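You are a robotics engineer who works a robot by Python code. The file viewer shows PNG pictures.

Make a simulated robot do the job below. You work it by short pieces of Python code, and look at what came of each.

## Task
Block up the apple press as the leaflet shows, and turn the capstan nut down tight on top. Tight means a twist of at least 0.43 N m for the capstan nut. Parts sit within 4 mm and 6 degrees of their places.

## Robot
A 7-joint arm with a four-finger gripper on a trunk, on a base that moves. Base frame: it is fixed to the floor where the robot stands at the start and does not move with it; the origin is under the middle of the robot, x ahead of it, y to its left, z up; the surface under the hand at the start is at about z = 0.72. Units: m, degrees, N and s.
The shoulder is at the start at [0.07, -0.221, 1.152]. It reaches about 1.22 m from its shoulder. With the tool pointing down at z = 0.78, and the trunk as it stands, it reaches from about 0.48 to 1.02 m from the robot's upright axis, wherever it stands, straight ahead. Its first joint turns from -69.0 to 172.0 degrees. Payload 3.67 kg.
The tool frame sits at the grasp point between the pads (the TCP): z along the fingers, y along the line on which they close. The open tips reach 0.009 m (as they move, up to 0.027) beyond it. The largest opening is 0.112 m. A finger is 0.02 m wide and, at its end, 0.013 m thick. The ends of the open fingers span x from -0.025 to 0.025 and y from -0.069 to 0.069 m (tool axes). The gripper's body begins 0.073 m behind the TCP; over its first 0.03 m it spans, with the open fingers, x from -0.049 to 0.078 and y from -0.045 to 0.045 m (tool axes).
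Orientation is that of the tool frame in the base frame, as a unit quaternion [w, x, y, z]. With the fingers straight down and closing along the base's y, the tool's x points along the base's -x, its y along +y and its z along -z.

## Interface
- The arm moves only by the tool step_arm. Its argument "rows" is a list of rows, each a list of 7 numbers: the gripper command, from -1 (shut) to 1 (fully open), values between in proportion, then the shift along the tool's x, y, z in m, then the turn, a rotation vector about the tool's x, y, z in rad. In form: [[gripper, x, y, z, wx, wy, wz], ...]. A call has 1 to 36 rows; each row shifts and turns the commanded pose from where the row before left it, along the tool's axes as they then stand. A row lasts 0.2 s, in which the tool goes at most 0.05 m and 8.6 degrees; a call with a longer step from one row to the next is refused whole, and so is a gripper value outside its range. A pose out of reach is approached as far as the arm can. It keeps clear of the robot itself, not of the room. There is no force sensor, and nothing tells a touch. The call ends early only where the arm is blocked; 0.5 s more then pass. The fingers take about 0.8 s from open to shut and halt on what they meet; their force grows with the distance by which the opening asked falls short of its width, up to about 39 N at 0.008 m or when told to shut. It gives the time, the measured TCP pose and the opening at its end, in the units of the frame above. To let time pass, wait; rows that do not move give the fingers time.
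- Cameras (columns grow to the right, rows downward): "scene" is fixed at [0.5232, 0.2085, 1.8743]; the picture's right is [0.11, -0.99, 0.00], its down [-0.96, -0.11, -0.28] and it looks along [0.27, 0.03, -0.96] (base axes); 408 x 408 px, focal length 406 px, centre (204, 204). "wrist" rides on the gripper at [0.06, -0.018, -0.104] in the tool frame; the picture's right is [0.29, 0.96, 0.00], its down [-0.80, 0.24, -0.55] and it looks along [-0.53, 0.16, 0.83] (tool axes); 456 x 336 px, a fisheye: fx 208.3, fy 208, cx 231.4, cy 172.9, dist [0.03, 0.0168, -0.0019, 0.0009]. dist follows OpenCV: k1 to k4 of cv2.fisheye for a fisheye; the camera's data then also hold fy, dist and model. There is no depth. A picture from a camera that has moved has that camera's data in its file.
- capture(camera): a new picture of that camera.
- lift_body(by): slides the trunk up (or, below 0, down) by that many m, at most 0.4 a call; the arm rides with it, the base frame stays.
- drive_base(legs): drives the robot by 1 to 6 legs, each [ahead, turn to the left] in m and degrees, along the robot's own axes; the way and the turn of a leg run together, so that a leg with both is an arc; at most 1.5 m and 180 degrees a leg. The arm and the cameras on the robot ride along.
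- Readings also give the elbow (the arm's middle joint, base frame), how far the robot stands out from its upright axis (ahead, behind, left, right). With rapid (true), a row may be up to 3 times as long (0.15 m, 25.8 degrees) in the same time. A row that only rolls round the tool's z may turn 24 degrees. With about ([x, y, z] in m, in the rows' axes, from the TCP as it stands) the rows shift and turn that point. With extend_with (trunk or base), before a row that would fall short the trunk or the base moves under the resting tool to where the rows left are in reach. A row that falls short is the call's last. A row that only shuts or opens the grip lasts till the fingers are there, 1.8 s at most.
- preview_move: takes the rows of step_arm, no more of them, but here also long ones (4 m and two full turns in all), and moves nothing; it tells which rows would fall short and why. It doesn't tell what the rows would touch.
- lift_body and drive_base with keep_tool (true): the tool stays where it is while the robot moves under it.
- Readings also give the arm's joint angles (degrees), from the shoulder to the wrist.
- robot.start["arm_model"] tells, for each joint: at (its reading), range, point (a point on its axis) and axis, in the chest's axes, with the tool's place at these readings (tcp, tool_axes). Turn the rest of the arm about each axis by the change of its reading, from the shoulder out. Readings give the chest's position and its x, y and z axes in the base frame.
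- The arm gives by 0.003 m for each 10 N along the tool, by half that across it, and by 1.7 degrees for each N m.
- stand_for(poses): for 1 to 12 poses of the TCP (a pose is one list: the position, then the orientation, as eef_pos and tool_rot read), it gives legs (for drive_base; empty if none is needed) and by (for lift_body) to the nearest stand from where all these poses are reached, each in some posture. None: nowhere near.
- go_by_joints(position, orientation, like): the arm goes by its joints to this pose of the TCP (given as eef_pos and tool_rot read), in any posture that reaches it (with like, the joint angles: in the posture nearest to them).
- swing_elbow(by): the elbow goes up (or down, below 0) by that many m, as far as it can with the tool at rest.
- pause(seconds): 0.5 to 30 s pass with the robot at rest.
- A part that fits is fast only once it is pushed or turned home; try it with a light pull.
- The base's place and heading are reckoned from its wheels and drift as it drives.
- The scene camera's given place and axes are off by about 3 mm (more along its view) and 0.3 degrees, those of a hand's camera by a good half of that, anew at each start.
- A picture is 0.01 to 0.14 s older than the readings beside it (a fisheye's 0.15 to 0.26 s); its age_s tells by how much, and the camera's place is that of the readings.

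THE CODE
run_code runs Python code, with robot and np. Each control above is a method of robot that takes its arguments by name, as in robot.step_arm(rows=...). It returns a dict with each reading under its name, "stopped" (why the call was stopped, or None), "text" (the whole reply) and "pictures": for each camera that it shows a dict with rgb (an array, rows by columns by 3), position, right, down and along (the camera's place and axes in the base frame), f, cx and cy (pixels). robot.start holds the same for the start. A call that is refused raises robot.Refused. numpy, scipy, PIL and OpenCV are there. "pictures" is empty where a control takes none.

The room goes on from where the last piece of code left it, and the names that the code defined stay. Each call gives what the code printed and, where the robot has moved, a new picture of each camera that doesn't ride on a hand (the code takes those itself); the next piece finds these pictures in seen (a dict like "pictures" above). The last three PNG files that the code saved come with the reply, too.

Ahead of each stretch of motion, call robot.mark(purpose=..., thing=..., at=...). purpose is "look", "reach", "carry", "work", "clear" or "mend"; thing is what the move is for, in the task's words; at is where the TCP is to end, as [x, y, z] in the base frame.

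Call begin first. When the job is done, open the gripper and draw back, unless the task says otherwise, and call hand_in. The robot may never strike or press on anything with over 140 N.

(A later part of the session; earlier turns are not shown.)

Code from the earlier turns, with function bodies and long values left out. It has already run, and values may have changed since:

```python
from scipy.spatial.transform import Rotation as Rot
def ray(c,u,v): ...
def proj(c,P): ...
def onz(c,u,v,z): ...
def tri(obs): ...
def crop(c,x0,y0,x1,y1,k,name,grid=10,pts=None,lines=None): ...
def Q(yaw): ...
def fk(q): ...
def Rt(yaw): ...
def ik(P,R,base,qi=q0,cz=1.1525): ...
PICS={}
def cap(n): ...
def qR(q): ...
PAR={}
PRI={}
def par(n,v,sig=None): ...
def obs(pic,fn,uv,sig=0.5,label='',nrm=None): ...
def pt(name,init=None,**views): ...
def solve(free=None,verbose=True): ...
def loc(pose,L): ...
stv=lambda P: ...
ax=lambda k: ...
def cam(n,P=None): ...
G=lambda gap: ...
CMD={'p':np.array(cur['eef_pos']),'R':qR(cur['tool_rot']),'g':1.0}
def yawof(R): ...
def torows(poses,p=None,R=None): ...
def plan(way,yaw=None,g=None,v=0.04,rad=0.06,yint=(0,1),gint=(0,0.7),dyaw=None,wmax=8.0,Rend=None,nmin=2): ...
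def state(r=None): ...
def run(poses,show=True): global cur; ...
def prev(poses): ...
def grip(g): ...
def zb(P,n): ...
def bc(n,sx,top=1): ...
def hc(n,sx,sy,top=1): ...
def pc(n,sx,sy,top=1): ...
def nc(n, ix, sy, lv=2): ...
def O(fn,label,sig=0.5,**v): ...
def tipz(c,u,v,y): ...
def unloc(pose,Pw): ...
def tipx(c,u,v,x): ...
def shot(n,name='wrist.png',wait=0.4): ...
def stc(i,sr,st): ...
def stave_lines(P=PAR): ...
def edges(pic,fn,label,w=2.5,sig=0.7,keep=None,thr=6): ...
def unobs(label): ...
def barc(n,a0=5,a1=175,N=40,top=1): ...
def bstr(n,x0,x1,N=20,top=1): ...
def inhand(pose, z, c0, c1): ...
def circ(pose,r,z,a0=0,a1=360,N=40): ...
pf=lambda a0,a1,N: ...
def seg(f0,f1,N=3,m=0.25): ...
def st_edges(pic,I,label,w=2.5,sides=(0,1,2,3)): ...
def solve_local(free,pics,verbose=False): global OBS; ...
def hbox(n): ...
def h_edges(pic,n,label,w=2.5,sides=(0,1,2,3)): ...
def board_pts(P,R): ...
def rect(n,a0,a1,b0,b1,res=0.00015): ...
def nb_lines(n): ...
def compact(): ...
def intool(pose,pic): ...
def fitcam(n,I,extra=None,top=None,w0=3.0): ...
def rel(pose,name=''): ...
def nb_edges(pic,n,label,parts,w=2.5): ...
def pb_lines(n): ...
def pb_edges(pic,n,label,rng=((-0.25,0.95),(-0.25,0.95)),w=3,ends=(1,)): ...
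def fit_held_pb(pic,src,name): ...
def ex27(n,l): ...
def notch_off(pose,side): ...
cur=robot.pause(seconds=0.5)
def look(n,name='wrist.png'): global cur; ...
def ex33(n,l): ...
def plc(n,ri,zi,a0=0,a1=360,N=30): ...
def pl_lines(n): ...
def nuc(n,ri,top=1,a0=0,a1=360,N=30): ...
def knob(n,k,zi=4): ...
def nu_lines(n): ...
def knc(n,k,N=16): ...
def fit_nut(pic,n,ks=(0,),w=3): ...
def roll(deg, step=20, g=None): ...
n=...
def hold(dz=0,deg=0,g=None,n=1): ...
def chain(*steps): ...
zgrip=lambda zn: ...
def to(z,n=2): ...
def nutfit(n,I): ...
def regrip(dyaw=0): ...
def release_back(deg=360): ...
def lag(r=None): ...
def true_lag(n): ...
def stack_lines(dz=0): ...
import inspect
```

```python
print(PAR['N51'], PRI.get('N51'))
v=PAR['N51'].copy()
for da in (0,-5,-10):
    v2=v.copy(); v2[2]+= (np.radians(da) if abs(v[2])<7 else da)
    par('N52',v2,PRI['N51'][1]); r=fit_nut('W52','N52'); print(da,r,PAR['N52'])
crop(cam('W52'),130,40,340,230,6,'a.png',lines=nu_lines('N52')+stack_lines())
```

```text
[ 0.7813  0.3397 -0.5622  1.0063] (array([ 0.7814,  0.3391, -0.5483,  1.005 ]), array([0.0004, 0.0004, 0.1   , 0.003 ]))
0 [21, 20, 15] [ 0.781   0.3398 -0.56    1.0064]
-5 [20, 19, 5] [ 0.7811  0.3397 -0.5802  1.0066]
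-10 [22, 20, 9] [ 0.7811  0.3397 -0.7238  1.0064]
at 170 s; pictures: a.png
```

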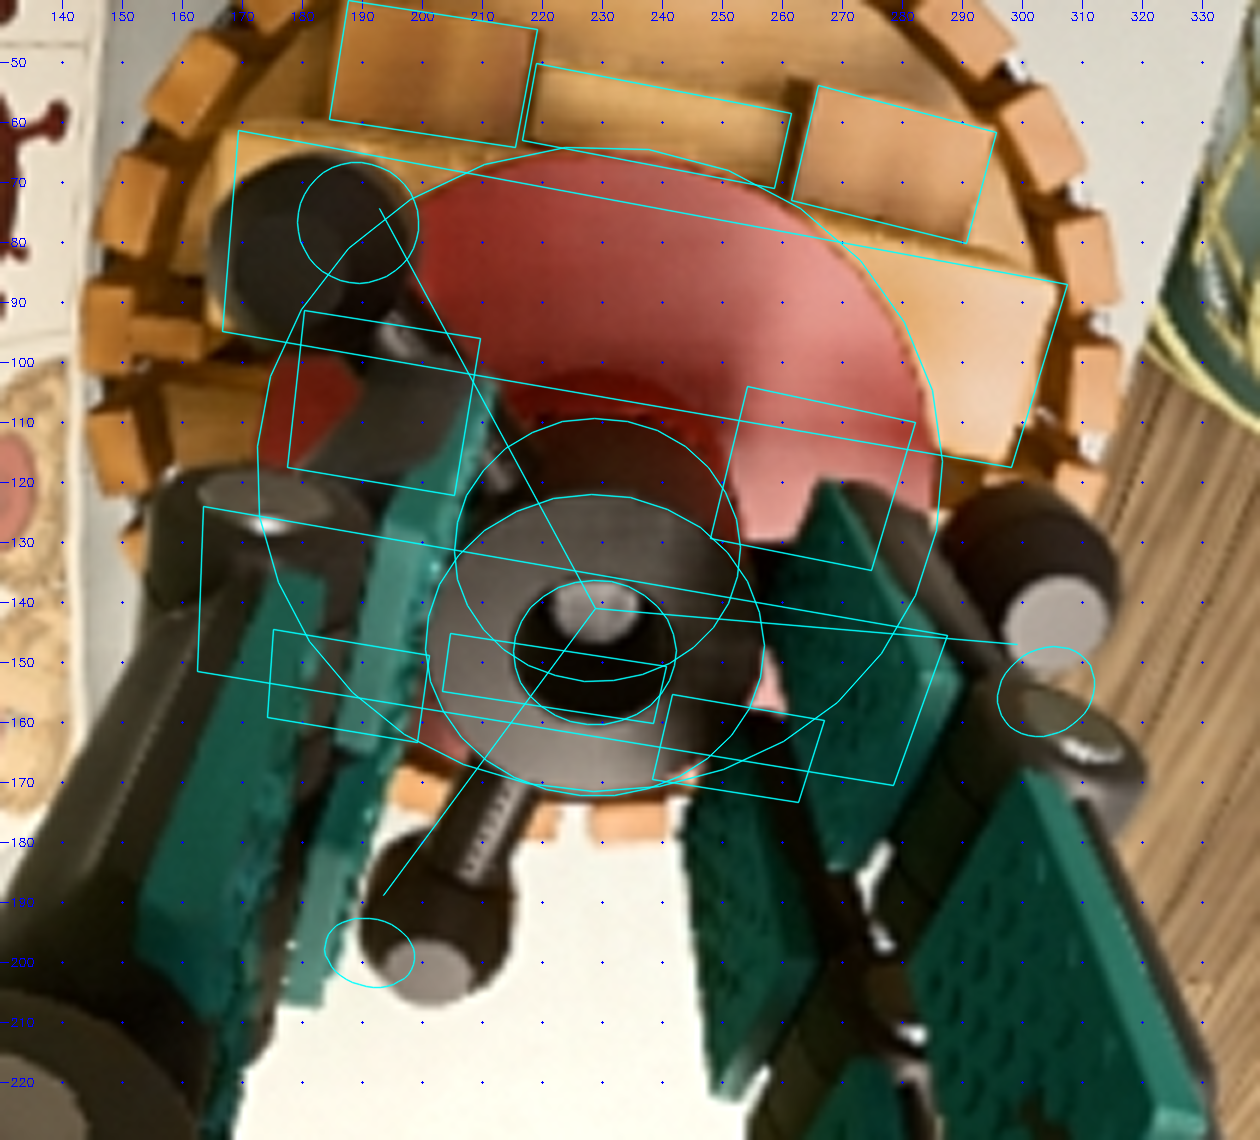

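```python
par('N52',PAR['N51'].copy(),PRI['N51'][1]); r=fit_nut('W52','N52',ks=(0,1,2)); print(r,PAR['N52'],np.degrees(PAR['N52'][2]))
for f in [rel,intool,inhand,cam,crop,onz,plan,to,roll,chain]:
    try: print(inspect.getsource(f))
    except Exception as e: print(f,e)
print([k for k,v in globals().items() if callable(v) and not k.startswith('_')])
```

```text
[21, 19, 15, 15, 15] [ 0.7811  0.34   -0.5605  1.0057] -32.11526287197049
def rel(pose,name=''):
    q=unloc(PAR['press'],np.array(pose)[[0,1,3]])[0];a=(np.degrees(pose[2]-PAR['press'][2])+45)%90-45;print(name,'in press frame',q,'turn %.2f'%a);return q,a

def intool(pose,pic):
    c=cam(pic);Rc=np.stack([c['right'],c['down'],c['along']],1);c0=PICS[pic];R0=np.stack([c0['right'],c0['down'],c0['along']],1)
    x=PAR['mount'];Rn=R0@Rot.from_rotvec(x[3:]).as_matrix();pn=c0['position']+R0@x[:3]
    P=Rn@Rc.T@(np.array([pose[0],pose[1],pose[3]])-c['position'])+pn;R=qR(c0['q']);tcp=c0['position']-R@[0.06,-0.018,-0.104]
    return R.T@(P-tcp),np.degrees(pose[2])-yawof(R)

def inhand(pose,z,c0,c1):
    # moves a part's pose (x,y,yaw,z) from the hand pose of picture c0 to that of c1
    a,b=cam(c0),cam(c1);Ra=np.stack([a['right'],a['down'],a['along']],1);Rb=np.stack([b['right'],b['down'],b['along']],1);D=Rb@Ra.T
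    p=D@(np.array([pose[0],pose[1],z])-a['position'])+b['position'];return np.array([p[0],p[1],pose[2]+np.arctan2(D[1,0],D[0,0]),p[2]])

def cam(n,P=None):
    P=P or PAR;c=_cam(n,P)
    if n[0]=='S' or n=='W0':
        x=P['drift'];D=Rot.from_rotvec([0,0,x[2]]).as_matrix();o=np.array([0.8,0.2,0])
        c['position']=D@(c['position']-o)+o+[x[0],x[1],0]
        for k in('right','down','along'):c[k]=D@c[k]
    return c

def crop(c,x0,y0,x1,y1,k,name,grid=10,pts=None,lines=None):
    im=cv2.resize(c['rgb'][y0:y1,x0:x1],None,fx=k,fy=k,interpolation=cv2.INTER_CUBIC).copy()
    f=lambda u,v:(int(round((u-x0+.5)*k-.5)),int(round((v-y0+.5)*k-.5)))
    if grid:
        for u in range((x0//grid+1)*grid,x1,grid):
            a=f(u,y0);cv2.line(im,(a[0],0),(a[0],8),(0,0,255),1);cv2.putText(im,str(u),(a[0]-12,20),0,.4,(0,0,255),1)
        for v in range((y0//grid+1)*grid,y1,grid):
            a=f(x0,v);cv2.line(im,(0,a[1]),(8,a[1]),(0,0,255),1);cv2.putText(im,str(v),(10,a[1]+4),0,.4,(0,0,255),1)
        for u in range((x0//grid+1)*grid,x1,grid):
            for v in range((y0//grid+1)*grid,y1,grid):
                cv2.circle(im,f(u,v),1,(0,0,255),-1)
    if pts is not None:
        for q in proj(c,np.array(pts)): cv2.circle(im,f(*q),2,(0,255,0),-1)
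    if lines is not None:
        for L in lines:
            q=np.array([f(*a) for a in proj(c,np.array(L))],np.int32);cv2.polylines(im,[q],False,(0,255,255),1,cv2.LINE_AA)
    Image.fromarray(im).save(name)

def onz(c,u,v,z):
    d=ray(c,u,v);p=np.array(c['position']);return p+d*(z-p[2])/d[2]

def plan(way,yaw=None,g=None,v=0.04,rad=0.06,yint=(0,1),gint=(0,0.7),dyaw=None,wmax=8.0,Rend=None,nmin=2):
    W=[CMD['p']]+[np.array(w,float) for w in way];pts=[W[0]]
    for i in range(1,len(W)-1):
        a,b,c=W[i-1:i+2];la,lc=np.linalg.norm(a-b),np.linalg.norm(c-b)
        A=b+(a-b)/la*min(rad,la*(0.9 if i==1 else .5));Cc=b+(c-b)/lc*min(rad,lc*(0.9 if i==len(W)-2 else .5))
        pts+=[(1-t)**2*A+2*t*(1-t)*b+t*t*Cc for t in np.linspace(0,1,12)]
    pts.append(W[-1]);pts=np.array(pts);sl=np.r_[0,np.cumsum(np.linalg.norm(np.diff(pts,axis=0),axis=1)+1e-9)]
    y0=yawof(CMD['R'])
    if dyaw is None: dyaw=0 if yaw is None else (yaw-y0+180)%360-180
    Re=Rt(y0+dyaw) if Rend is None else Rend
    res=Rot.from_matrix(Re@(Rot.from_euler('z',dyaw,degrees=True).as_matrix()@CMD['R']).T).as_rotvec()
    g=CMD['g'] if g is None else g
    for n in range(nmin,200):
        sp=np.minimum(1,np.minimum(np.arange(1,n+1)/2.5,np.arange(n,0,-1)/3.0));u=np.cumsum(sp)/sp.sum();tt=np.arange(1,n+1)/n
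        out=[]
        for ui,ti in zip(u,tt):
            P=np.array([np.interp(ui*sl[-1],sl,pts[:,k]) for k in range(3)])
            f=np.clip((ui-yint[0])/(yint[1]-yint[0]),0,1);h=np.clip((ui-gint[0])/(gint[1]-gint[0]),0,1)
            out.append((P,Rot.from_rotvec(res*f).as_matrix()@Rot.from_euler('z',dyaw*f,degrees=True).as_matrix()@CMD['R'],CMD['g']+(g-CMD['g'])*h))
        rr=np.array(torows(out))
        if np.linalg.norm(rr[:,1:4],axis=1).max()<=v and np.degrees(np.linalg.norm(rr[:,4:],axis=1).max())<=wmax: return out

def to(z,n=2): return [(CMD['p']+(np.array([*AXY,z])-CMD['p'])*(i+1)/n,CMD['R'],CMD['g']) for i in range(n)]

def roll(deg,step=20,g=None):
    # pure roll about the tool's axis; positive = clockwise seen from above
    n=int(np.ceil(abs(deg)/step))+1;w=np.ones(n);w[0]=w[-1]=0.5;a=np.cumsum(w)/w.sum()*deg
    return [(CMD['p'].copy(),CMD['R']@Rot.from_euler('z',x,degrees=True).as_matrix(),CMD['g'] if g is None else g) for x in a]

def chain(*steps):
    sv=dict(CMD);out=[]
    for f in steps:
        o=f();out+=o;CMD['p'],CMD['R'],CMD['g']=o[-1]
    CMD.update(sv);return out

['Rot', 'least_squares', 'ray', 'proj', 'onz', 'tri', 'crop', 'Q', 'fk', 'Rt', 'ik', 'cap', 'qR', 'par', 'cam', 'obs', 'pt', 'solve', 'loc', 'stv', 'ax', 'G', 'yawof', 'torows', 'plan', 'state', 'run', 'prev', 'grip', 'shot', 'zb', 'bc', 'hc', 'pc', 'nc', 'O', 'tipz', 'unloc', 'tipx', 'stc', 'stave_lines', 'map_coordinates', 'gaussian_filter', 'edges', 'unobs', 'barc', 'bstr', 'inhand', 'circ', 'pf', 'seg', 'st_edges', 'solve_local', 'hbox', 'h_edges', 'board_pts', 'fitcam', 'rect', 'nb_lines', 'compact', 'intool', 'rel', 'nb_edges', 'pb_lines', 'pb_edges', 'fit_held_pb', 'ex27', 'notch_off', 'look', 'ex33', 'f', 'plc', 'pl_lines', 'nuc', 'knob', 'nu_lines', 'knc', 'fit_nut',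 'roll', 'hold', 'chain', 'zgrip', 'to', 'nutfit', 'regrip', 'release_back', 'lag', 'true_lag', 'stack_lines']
at 170 s; pictures: none, as the robot has not moved
```

```python
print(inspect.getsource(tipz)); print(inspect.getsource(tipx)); 
print('tipz',[ (g_,tipz(g_)) for g_ in (0.036,0.044,0.048,0.05)])
print(intool(PAR['N52'],'W52'))
def toolpts(pic,Q):
    c=cam(pic);Rc=np.stack([c['right'],c['down'],c['along']],1);c0=PICS[pic];R0=np.stack([c0['right'],c0['down'],c0['along']],1)
    x=PAR['mount'];Rn=R0@Rot.from_rotvec(x[3:]).as_matrix();pn=c0['position']+R0@x[:3]
    R=qR(c0['q']);tcp=c0['position']-R@[0.06,-0.018,-0.104]
    P=(R@np.array(Q).T).T+tcp
    return (Rc@Rn.T@(P-pn).T).T+c['position']
tz=float(tipz(0.036))
L=[]
for sy in (1,-1):
    for sx in (1,-1):
        L.append(toolpts('W52',[[sx*.005,sy*.018,tz-0.03],[sx*.005,sy*.018,tz],[sx*.025,sy*.018,tz],[sx*.025,sy*.018,tz-0.03]]))
n='N52'
for k in range(3):
    a=k*2*np.pi/3
    for s in (1,-1):
        L.append(np.vstack([loc(PAR[n],[r*np.cos(a)-s*.0035*np.sin(a),r*np.sin(a)+s*.0035*np.cos(a),PAR[n][3]+PAR['nutp'][6]]) for r in (0.019,0.042)]))
crop(cam('W52'),160,60,320,230,7,'a.png',lines=L+nu_lines('N52')[:6])
crop(cam('W52'),160,60,320,230,7,'b.png',grid=0)
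```

```text
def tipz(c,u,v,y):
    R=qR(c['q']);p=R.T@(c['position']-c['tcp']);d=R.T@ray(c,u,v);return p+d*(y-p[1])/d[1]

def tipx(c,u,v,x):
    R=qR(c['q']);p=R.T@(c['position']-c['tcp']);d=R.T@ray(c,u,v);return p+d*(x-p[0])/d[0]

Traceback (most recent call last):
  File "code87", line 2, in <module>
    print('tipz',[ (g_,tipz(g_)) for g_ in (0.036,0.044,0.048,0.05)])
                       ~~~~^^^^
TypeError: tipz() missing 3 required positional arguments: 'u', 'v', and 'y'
at 170 s; pictures: none, as the robot has not moved
```

```python
print(intool(PAR['N52'],'W52'))
def toolpts(pic,Q):
    c=cam(pic);Rc=np.stack([c['right'],c['down'],c['along']],1);c0=PICS[pic];R0=np.stack([c0['right'],c0['down'],c0['along']],1)
    x=PAR['mount'];Rn=R0@Rot.from_rotvec(x[3:]).as_matrix();pn=c0['position']+R0@x[:3]
    R=qR(c0['q']);tcp=c0['position']-R@[0.06,-0.018,-0.104]
    P=(R@np.array(Q).T).T+tcp
    return (Rc@Rn.T@(P-pn).T).T+c['position']
tz=0.0262
L=[]
for sy in (1,-1):
    for sx in (1,-1):
        L.append(toolpts('W52',[[sx*.005,sy*.018,tz-0.03],[sx*.005,sy*.018,tz],[sx*.025,sy*.018,tz],[sx*.025,sy*.018,tz-0.03]]))
n='N52'
for k in range(3):
    a=k*2*np.pi/3
    for s in (1,-1):
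        L.append(np.vstack([loc(PAR[n],[r*np.cos(a)-s*.0035*np.sin(a),r*np.sin(a)+s*.0035*np.cos(a),PAR[n][3]+PAR['nutp'][6]]) for r in (0.019,0.042)]))
crop(cam('W52'),160,60,320,230,7,'a.png',lines=L+nu_lines('N52')[:6])
crop(cam('W52'),160,60,320,230,7,'b.png',grid=0)
```

```text
(array([-0.0015,  0.0001,  0.0496]), np.float64(-128.2769883150923))
at 170 s; pictures: a.png, b.png
```

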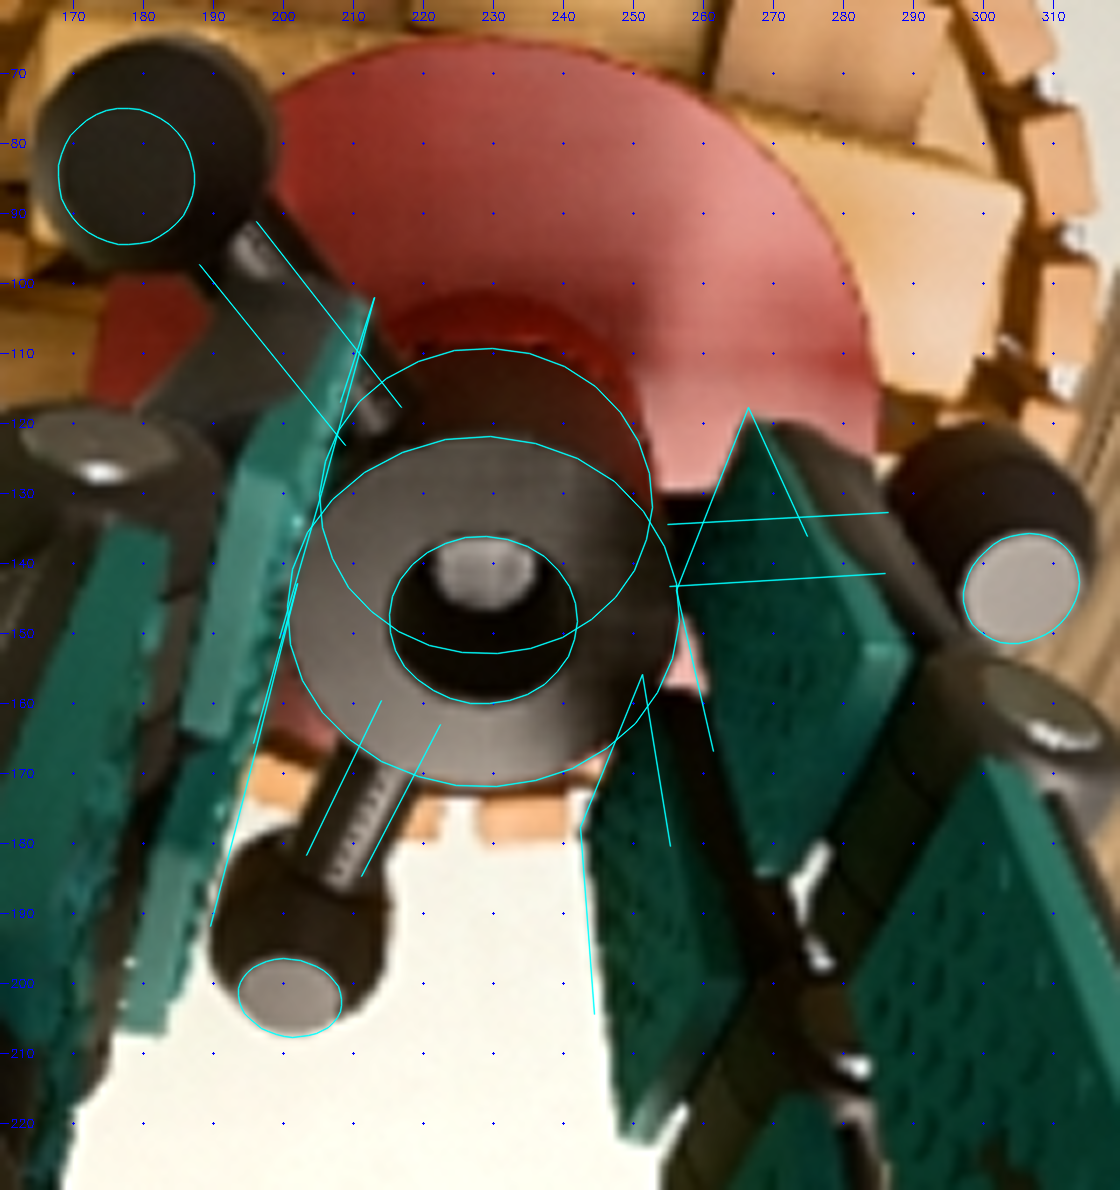

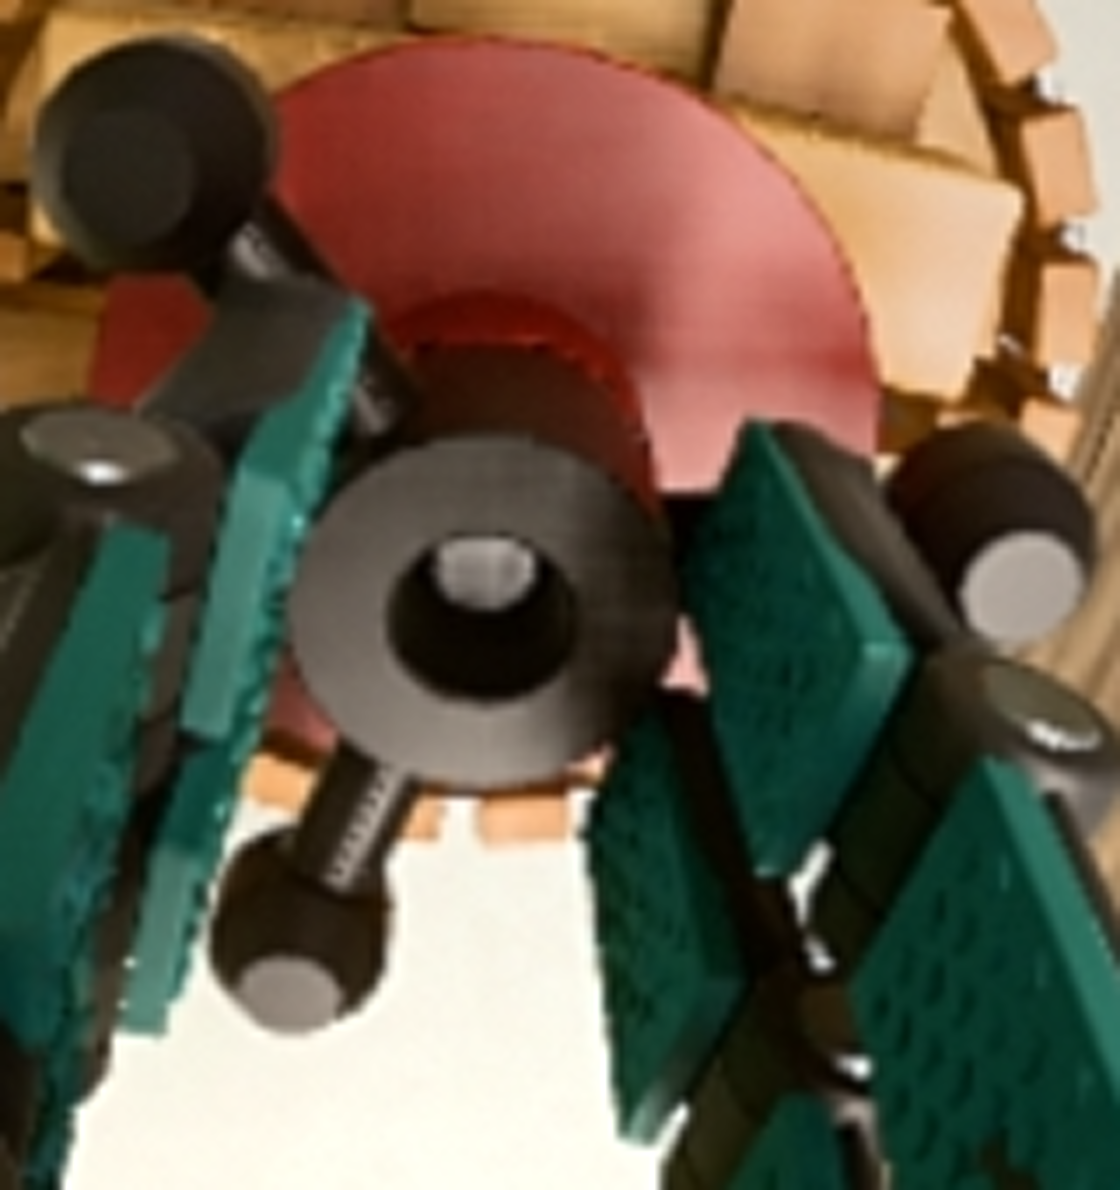

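```python
nut=PAR['N52'].copy(); AX=np.array([0.7812,0.3402])
angs=np.degrees(nut[2])+np.array([0,120,240]); print(angs)
yawF=np.degrees(nut[2])+150; RF=Rt(yawF); print('yaw',yawF,'tool y',RF[:,1],'dir angle',np.degrees(np.arctan2(RF[1,1],RF[0,1])))
offs=0.0212
pF=np.array([*(AX+RF[:2,1]*offs),1.0057+0.0275]); print(pF)
z0=CMD['p'][2]
o=chain(lambda:hold(0,0,g=G(0.048)),
        lambda:hold(0.012,0,n=1),
        lambda:plan([[pF[0],pF[1],z0+0.014]],yaw=yawF,g=G(0.097),v=0.012,nmin=4,gint=(0,0.9)),
        lambda:plan([pF],v=0.012,nmin=3))
for P,R,g_ in o: print(np.round(P,4),round(yawof(R),1),round((g_+1)*0.056,4))
prev(o)
```

```text
[-32.1153  87.8847 207.8847]
yaw 117.88473712802951 tool y [-0.8839 -0.4677  0.    ] dir angle -152.1152628719705
[0.7625 0.3303 1.0332]
[0.7812 0.3392 1.0545] 95.8 0.048
[0.7812 0.3392 1.0665] 95.8 0.048
[0.7789 0.3381 1.0668] 98.6 0.0548
[0.7742 0.3359 1.0673] 104.1 0.0684
[0.7683 0.3331 1.0679] 111.0 0.0854
[0.7644 0.3312 1.0683] 115.6 0.0968
[0.7625 0.3303 1.0685] 117.9 0.097
[0.7625 0.3303 1.0641] 117.9 0.097
[0.7625 0.3303 1.0553] 117.9 0.097
[0.7625 0.3303 1.0442] 117.9 0.097
[0.7625 0.3303 1.0369] 117.9 0.097
[0.7625 0.3303 1.0332] 117.9 0.097
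12 rows; every row is in reach
at 170 s; pictures: scene
```

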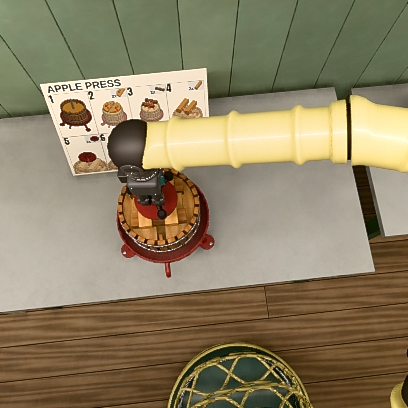

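```python
robot.mark(purpose='reach',thing='capstan nut',at=[float(x) for x in pF])
grip(G(0.048))
o=chain(lambda:hold(0.011,0,n=1),
        lambda:plan([[pF[0],pF[1],z0+0.012],[pF[0],pF[1],1.053]],yaw=yawF,g=G(0.097),v=0.012,nmin=4,rad=0.005,gint=(0,0.55),yint=(0,0.65)))
for P,R,g_ in o: print(np.round(P,4),round(yawof(R),1),round((g_+1)*0.056,4))
run(o)
c=look('W53'); state()
fitcam('W53',range(1,14),w0=2.5); print(true_lag('W53'))
par('N53',PAR['N52'].copy(),PRI['N51'][1]); r=fit_nut('W53','N53',ks=(0,1,2)); print(r,PAR['N53'],np.degrees(PAR['N53'][2])); print(intool(PAR['N53'],'W53'))
def finger_lines(pic,gap,tz):
    return [toolpts(pic,[[sx*.005,sy*gap/2,tz-0.03],[sx*.005,sy*gap/2,tz],[sx*.025,sy*gap/2,tz],[sx*.025,sy*gap/2,tz-0.03]]) for sy in (1,-1) for sx in (1,-1)]
crop(cam('W53'),90,30,370,250,5,'a.png',lines=finger_lines('W53',cur['finger_gap'],0.015)+nu_lines('N53'))
```

```text
t 170.4 pos [0.781, 0.3397, 1.0564] err mm [-0.2  0.5  1.9] yaw 95.59 roterr [-0.16 -0.01 -0.21] gap 0.048 q [121.8, 17.1, 65.0, 100.4, -61.5, -72.5, -4.0] stopped None
[0.7812 0.3392 1.0655] 95.8 0.048
[0.779  0.3381 1.0656] 98.4 0.0549
[0.7745 0.336  1.0659] 103.6 0.0686
[0.7689 0.3333 1.0662] 110.2 0.0857
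[0.7635 0.3308 1.0651] 116.7 0.097
[0.7625 0.3303 1.0592] 117.9 0.097
[0.7625 0.3303 1.0551] 117.9 0.097
[0.7625 0.3303 1.053 ] 117.9 0.097
t 172.5 pos [0.7639, 0.3304, 1.0524] err mm [ 1.4  0.1 -0.6] yaw 117.74 roterr [-0.08 -0.35 -0.15] gap 0.0967 q [120.3, 18.9, 67.9, 103.6, -64.1, -73.7, -22.8] stopped None
W53 cam vs last reading [-1.2 -0.9 -0.4]
t 173.0 pos [0.764, 0.3303, 1.0526] err mm [ 1.5  0.  -0.4] yaw 117.74 roterr [-0.08 -0.35 -0.15] gap 0.0967 q [120.3, 18.9, 67.9, 103.6, -64.1, -73.8, -22.8] stopped None
d_W53 [ 0.0012 -0.0003  0.0012 -0.0003  0.0002  0.0005]
[ 0.0116 -0.2136 -0.035 ]
[20, 20, 16, 16, 15] [ 0.7812  0.3399 -0.5639  1.0064] -32.31001889148081
(array([-0.0018, -0.0201,  0.0471]), np.float64(-150.04785491447302))
at 173 s; pictures: scene, wrist.png, a.png
```

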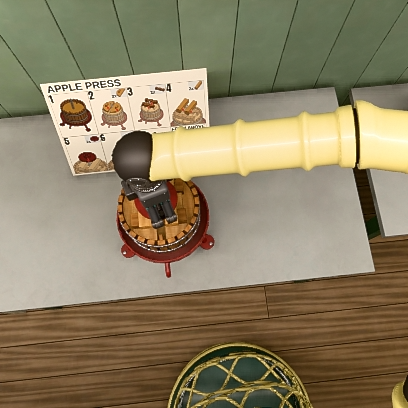

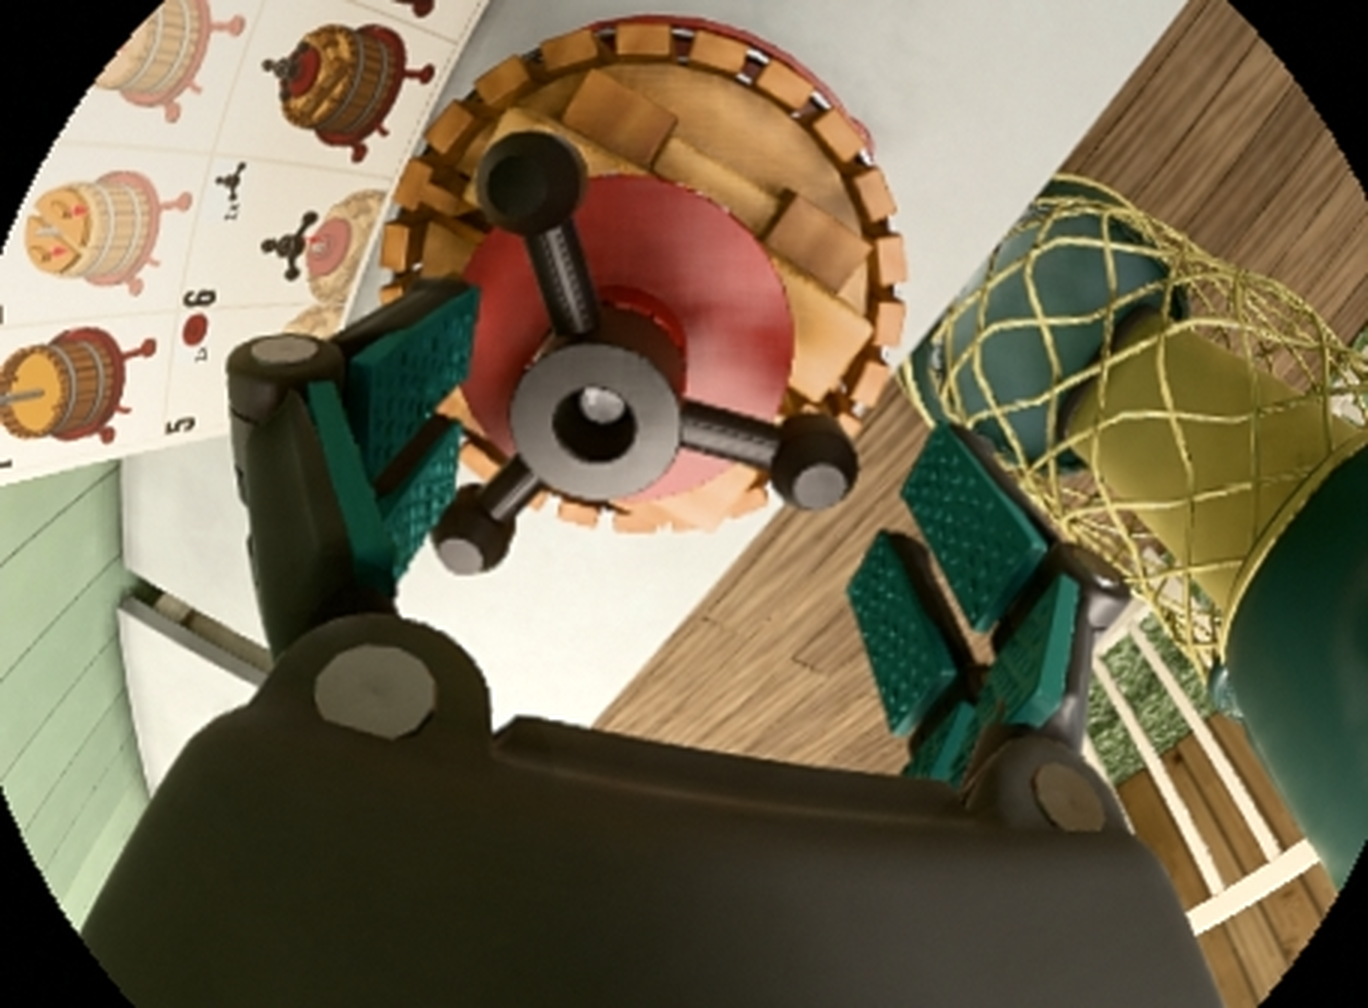

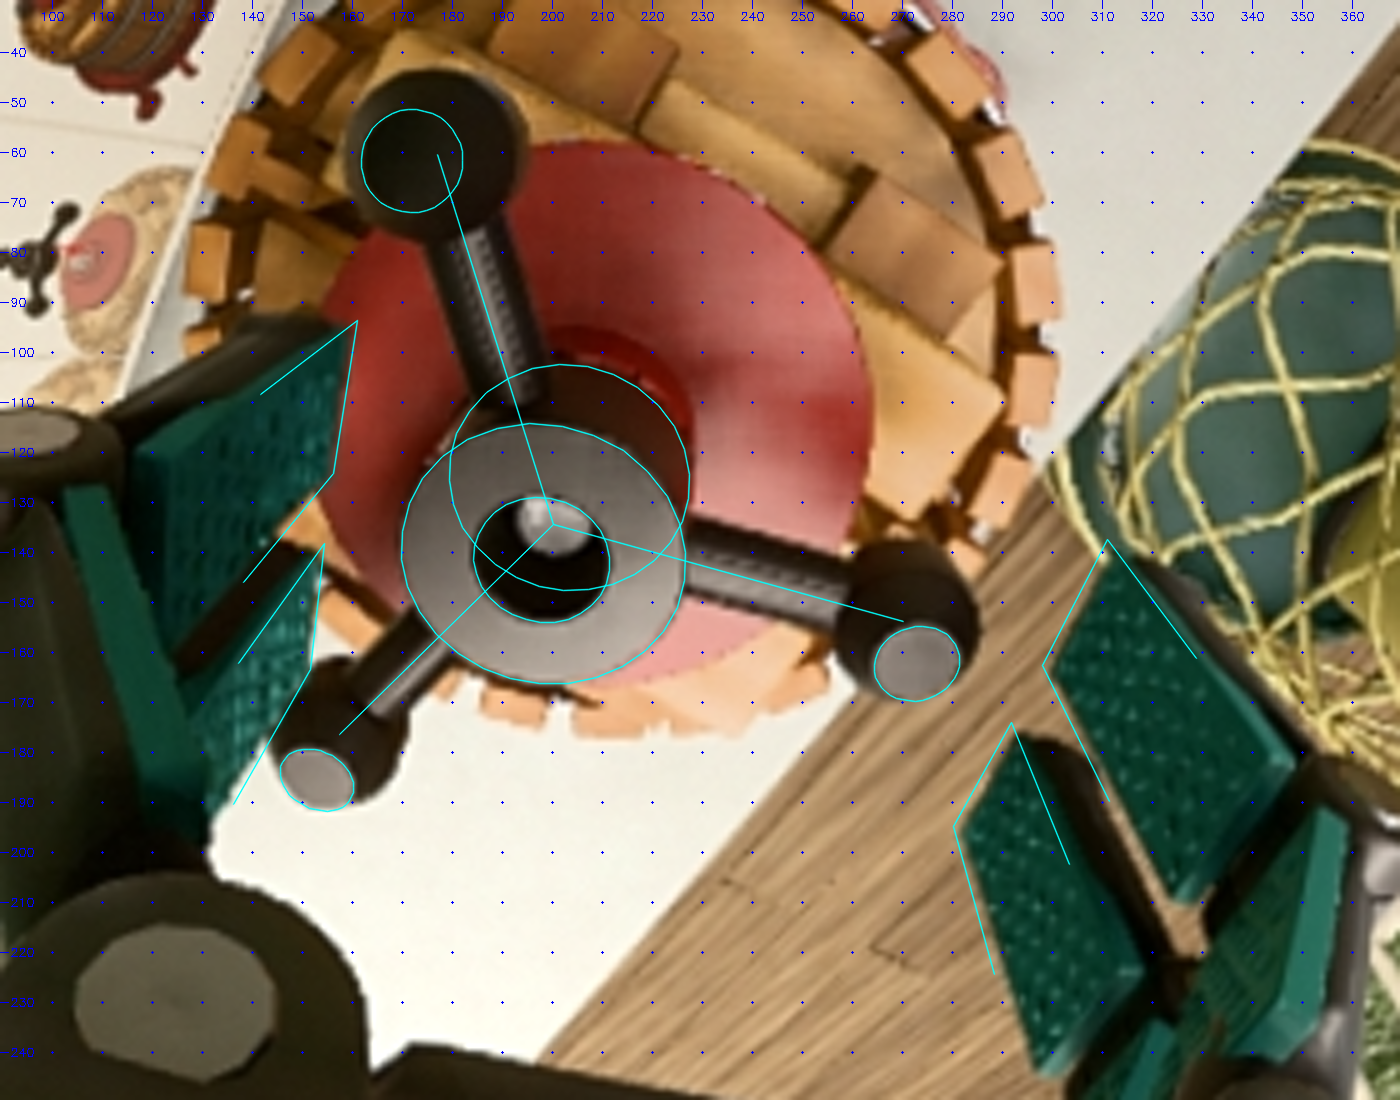

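```python
pF=pF+RF@np.array([-0.0011,0.0008,0]); print(pF)
robot.mark(purpose='reach',thing='capstan nut',at=[float(x) for x in pF])
run(plan([pF],v=0.012,nmin=3))
base0=(np.array(cur['eef_pos'])-CMD['p'],lag())
grip(-1)
c=look('W54'); state()
fitcam('W54',range(1,14),w0=2.5); print(true_lag('W54'))
par('N54',PAR['N53'].copy(),PRI['N51'][1]); r=fit_nut('W54','N54',ks=(0,1,2)); print(r,PAR['N54'],np.degrees(PAR['N54'][2])); print(intool(PAR['N54'],'W54'))
crop(cam('W54'),90,30,370,250,5,'a.png',lines=finger_lines('W54',cur['finger_gap'],0.019)+nu_lines('N54'))
```

```text
[0.7612 0.3309 1.0332]
t 174.1 pos [0.7618, 0.3291, 1.0329] err mm [ 0.6 -1.8 -0.3] yaw 117.74 roterr [-0.08 -0.35 -0.15] gap 0.0967 q [119.6, 18.5, 66.7, 104.3, -65.1, -72.0, -22.2] stopped None
t 175.1 pos [0.7631, 0.3303, 1.0337] err mm [ 1.9 -0.6  0.5] yaw 117.64 roterr [-0.08 -0.35 -0.24] gap 0.0829 q [119.1, 18.7, 67.1, 104.1, -65.5, -72.5, -22.0] stopped None
W54 cam vs last reading [ 1.5  0.6 -0. ]
t 175.6 pos [0.7631, 0.3303, 1.0337] err mm [ 1.9 -0.6  0.5] yaw 117.64 roterr [-0.12 -0.2  -0.24] gap 0.0829 q [119.1, 18.7, 67.2, 104.0, -65.5, -72.6, -22.1] stopped None
d_W54 [-0.0004 -0.0014  0.0003  0.0002  0.0003  0.0013]
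[-0.0222 -0.1059 -0.14  ]
[23, 20, 16, 10, 14] [ 0.7813  0.3399 -0.5594  1.0065] -32.05232019759542
(array([-0.0013, -0.0201,  0.0275]), np.float64(-149.69248187422215))
at 176 s; pictures: scene, wrist.png, a.png
```

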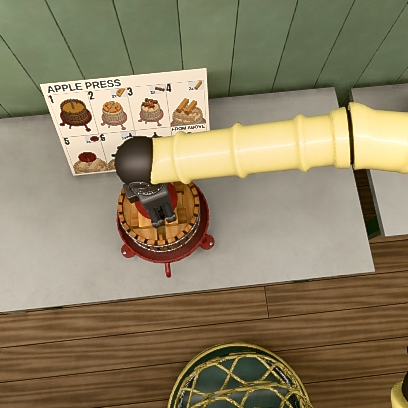

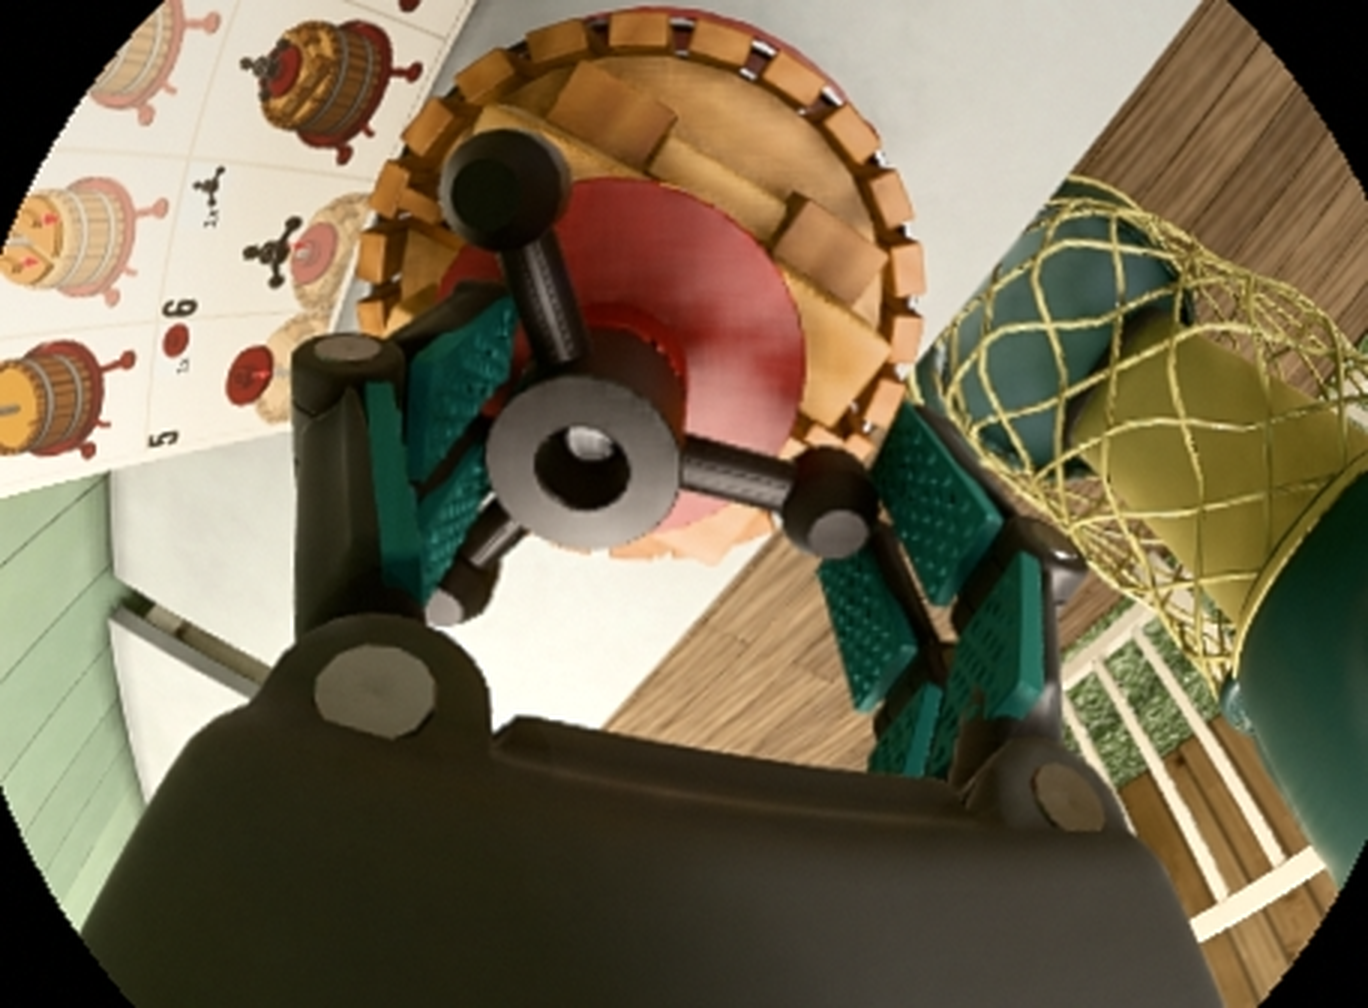

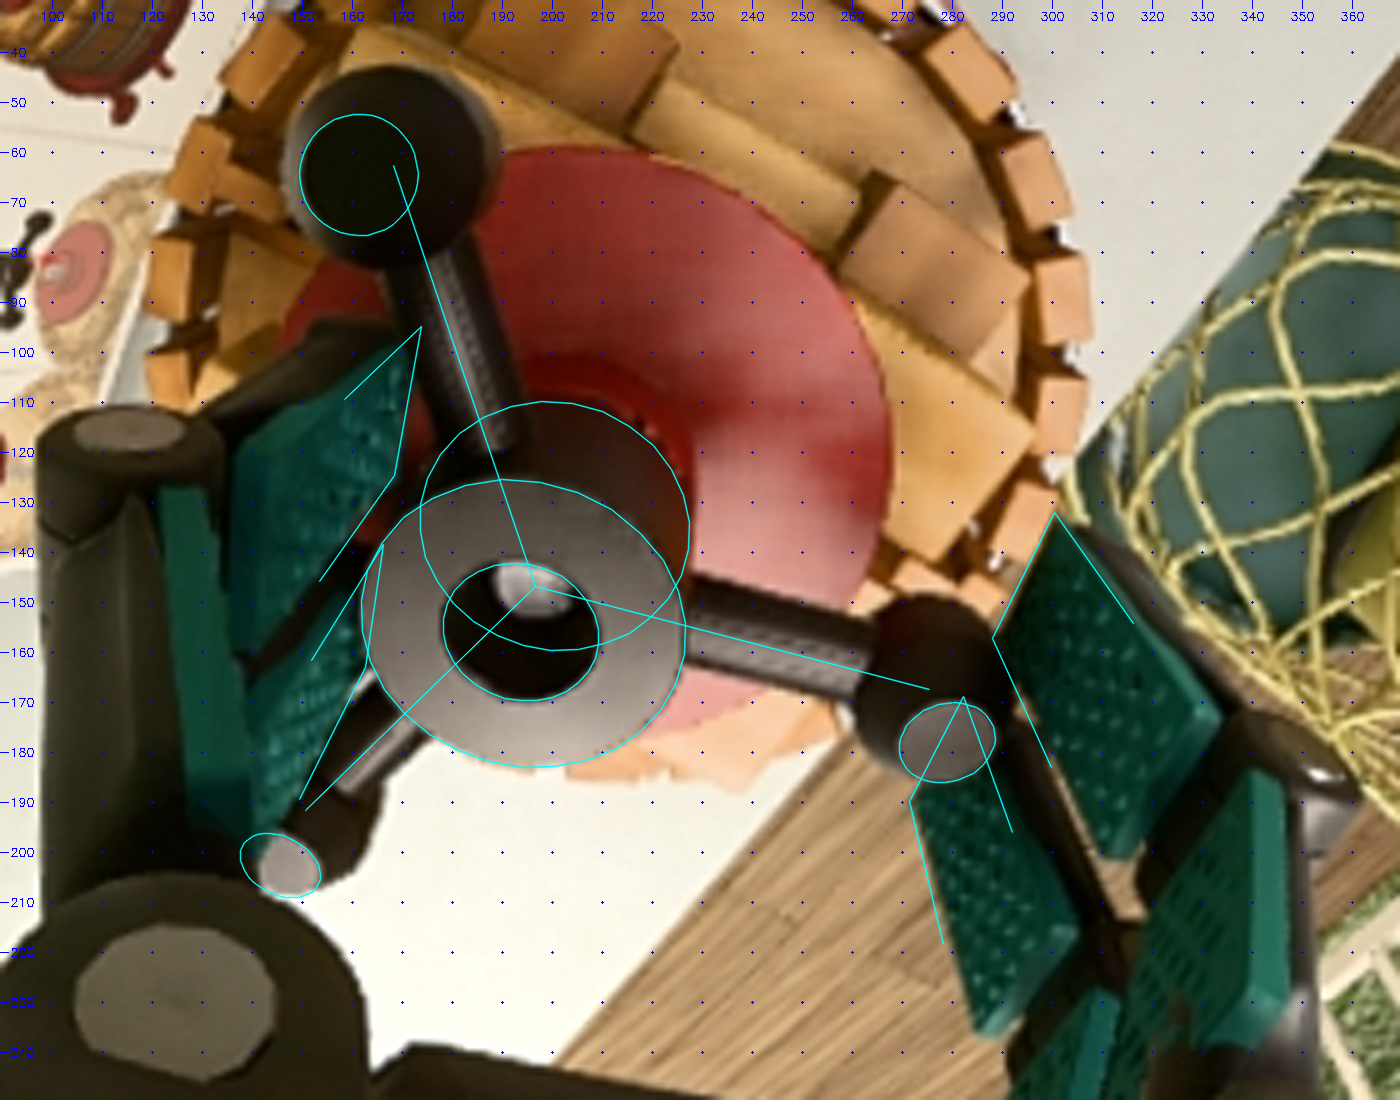

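```python
def arc(deg,dp=(0,0,0),n=1):
    C=CMD['p']+CMD['R']@np.array([-0.001,-0.0205,0]);out=[]
    for i in range(n):
        f=(i+1)/n;D=Rot.from_euler('z',-deg*f,degrees=True).as_matrix()
        out.append((C+D@(CMD['p']-C)+np.array(dp)*f+[0,0,-0.0041*deg*f/360],D@CMD['R'],CMD['g']))
    return out
robot.mark(purpose='work',thing='capstan nut',at=[0.7615,0.3345,1.0332])
tot=0;L0=-0.2
for i in range(5):
    d=2.5 if i==0 or lag()-L0<0.9 else 1.5
    run(arc(d,dp=(0.0012,0.0008,0) if i==0 else (0,0,0),n=2)); tot+=d
    print('  turned',tot,'twist deg %.2f'%(lag()-L0),'N m %.2f'%((lag()-L0)/1.7))
    if lag()-L0>1.25: break
c=look('W55'); state()
fitcam('W55',range(1,14),w0=2.5); print(true_lag('W55'))
def nutang(pic,name,prev_,span):
    best=None
    for da in np.arange(0,span+1,2.0):
        v=prev_.copy();v[2]-=np.radians(da);par(name,v,PRI['N51'][1]);r=fit_nut(pic,name,ks=(0,2))
        if best is None or sum(r)>best[0]: best=(sum(r),r,PAR[name].copy())
    par(name,best[2],PRI['N51'][1]);r=fit_nut(pic,name,ks=(0,2));print(name,r,PAR[name],'angle %.2f'%np.degrees(PAR[name][2]),intool(PAR[name],pic))
nutang('W55','N55',PAR['N54'],tot)
crop(cam('W55'),90,10,370,230,5,'a.png',lines=nu_lines('N55')+stack_lines())
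```

```text
t 176.3 pos [0.7631, 0.3303, 1.0338] err mm [ 1.1 -2.2  0.6] yaw 117.48 roterr [-0.18 -0.29  2.1 ] gap 0.0829 q [119.2, 18.5, 67.0, 103.9, -65.3, -72.6, -22.0] stopped None
  turned 2.5 twist deg 2.30 N m 1.35
W55 cam vs last reading [ 1.8  0.8 -0.1]
t 176.8 pos [0.7631, 0.3303, 1.0338] err mm [ 1.1 -2.2  0.6] yaw 117.33 roterr [-0.18 -0.29  1.94] gap 0.0829 q [119.2, 18.5, 67.0, 103.9, -65.3, -72.6, -22.0] stopped None
d_W55 [-0.0005 -0.0014  0.0003  0.0003  0.0001  0.002 ]
[-0.1658 -0.0529  2.1183]
N55 [23, 20, 15, 14] [ 0.7813  0.34   -0.564   1.0065] angle -32.31 (array([-0.0014, -0.0196,  0.0276]), np.float64(-149.63770289002085))
at 177 s; pictures: scene, wrist.png, a.png
```

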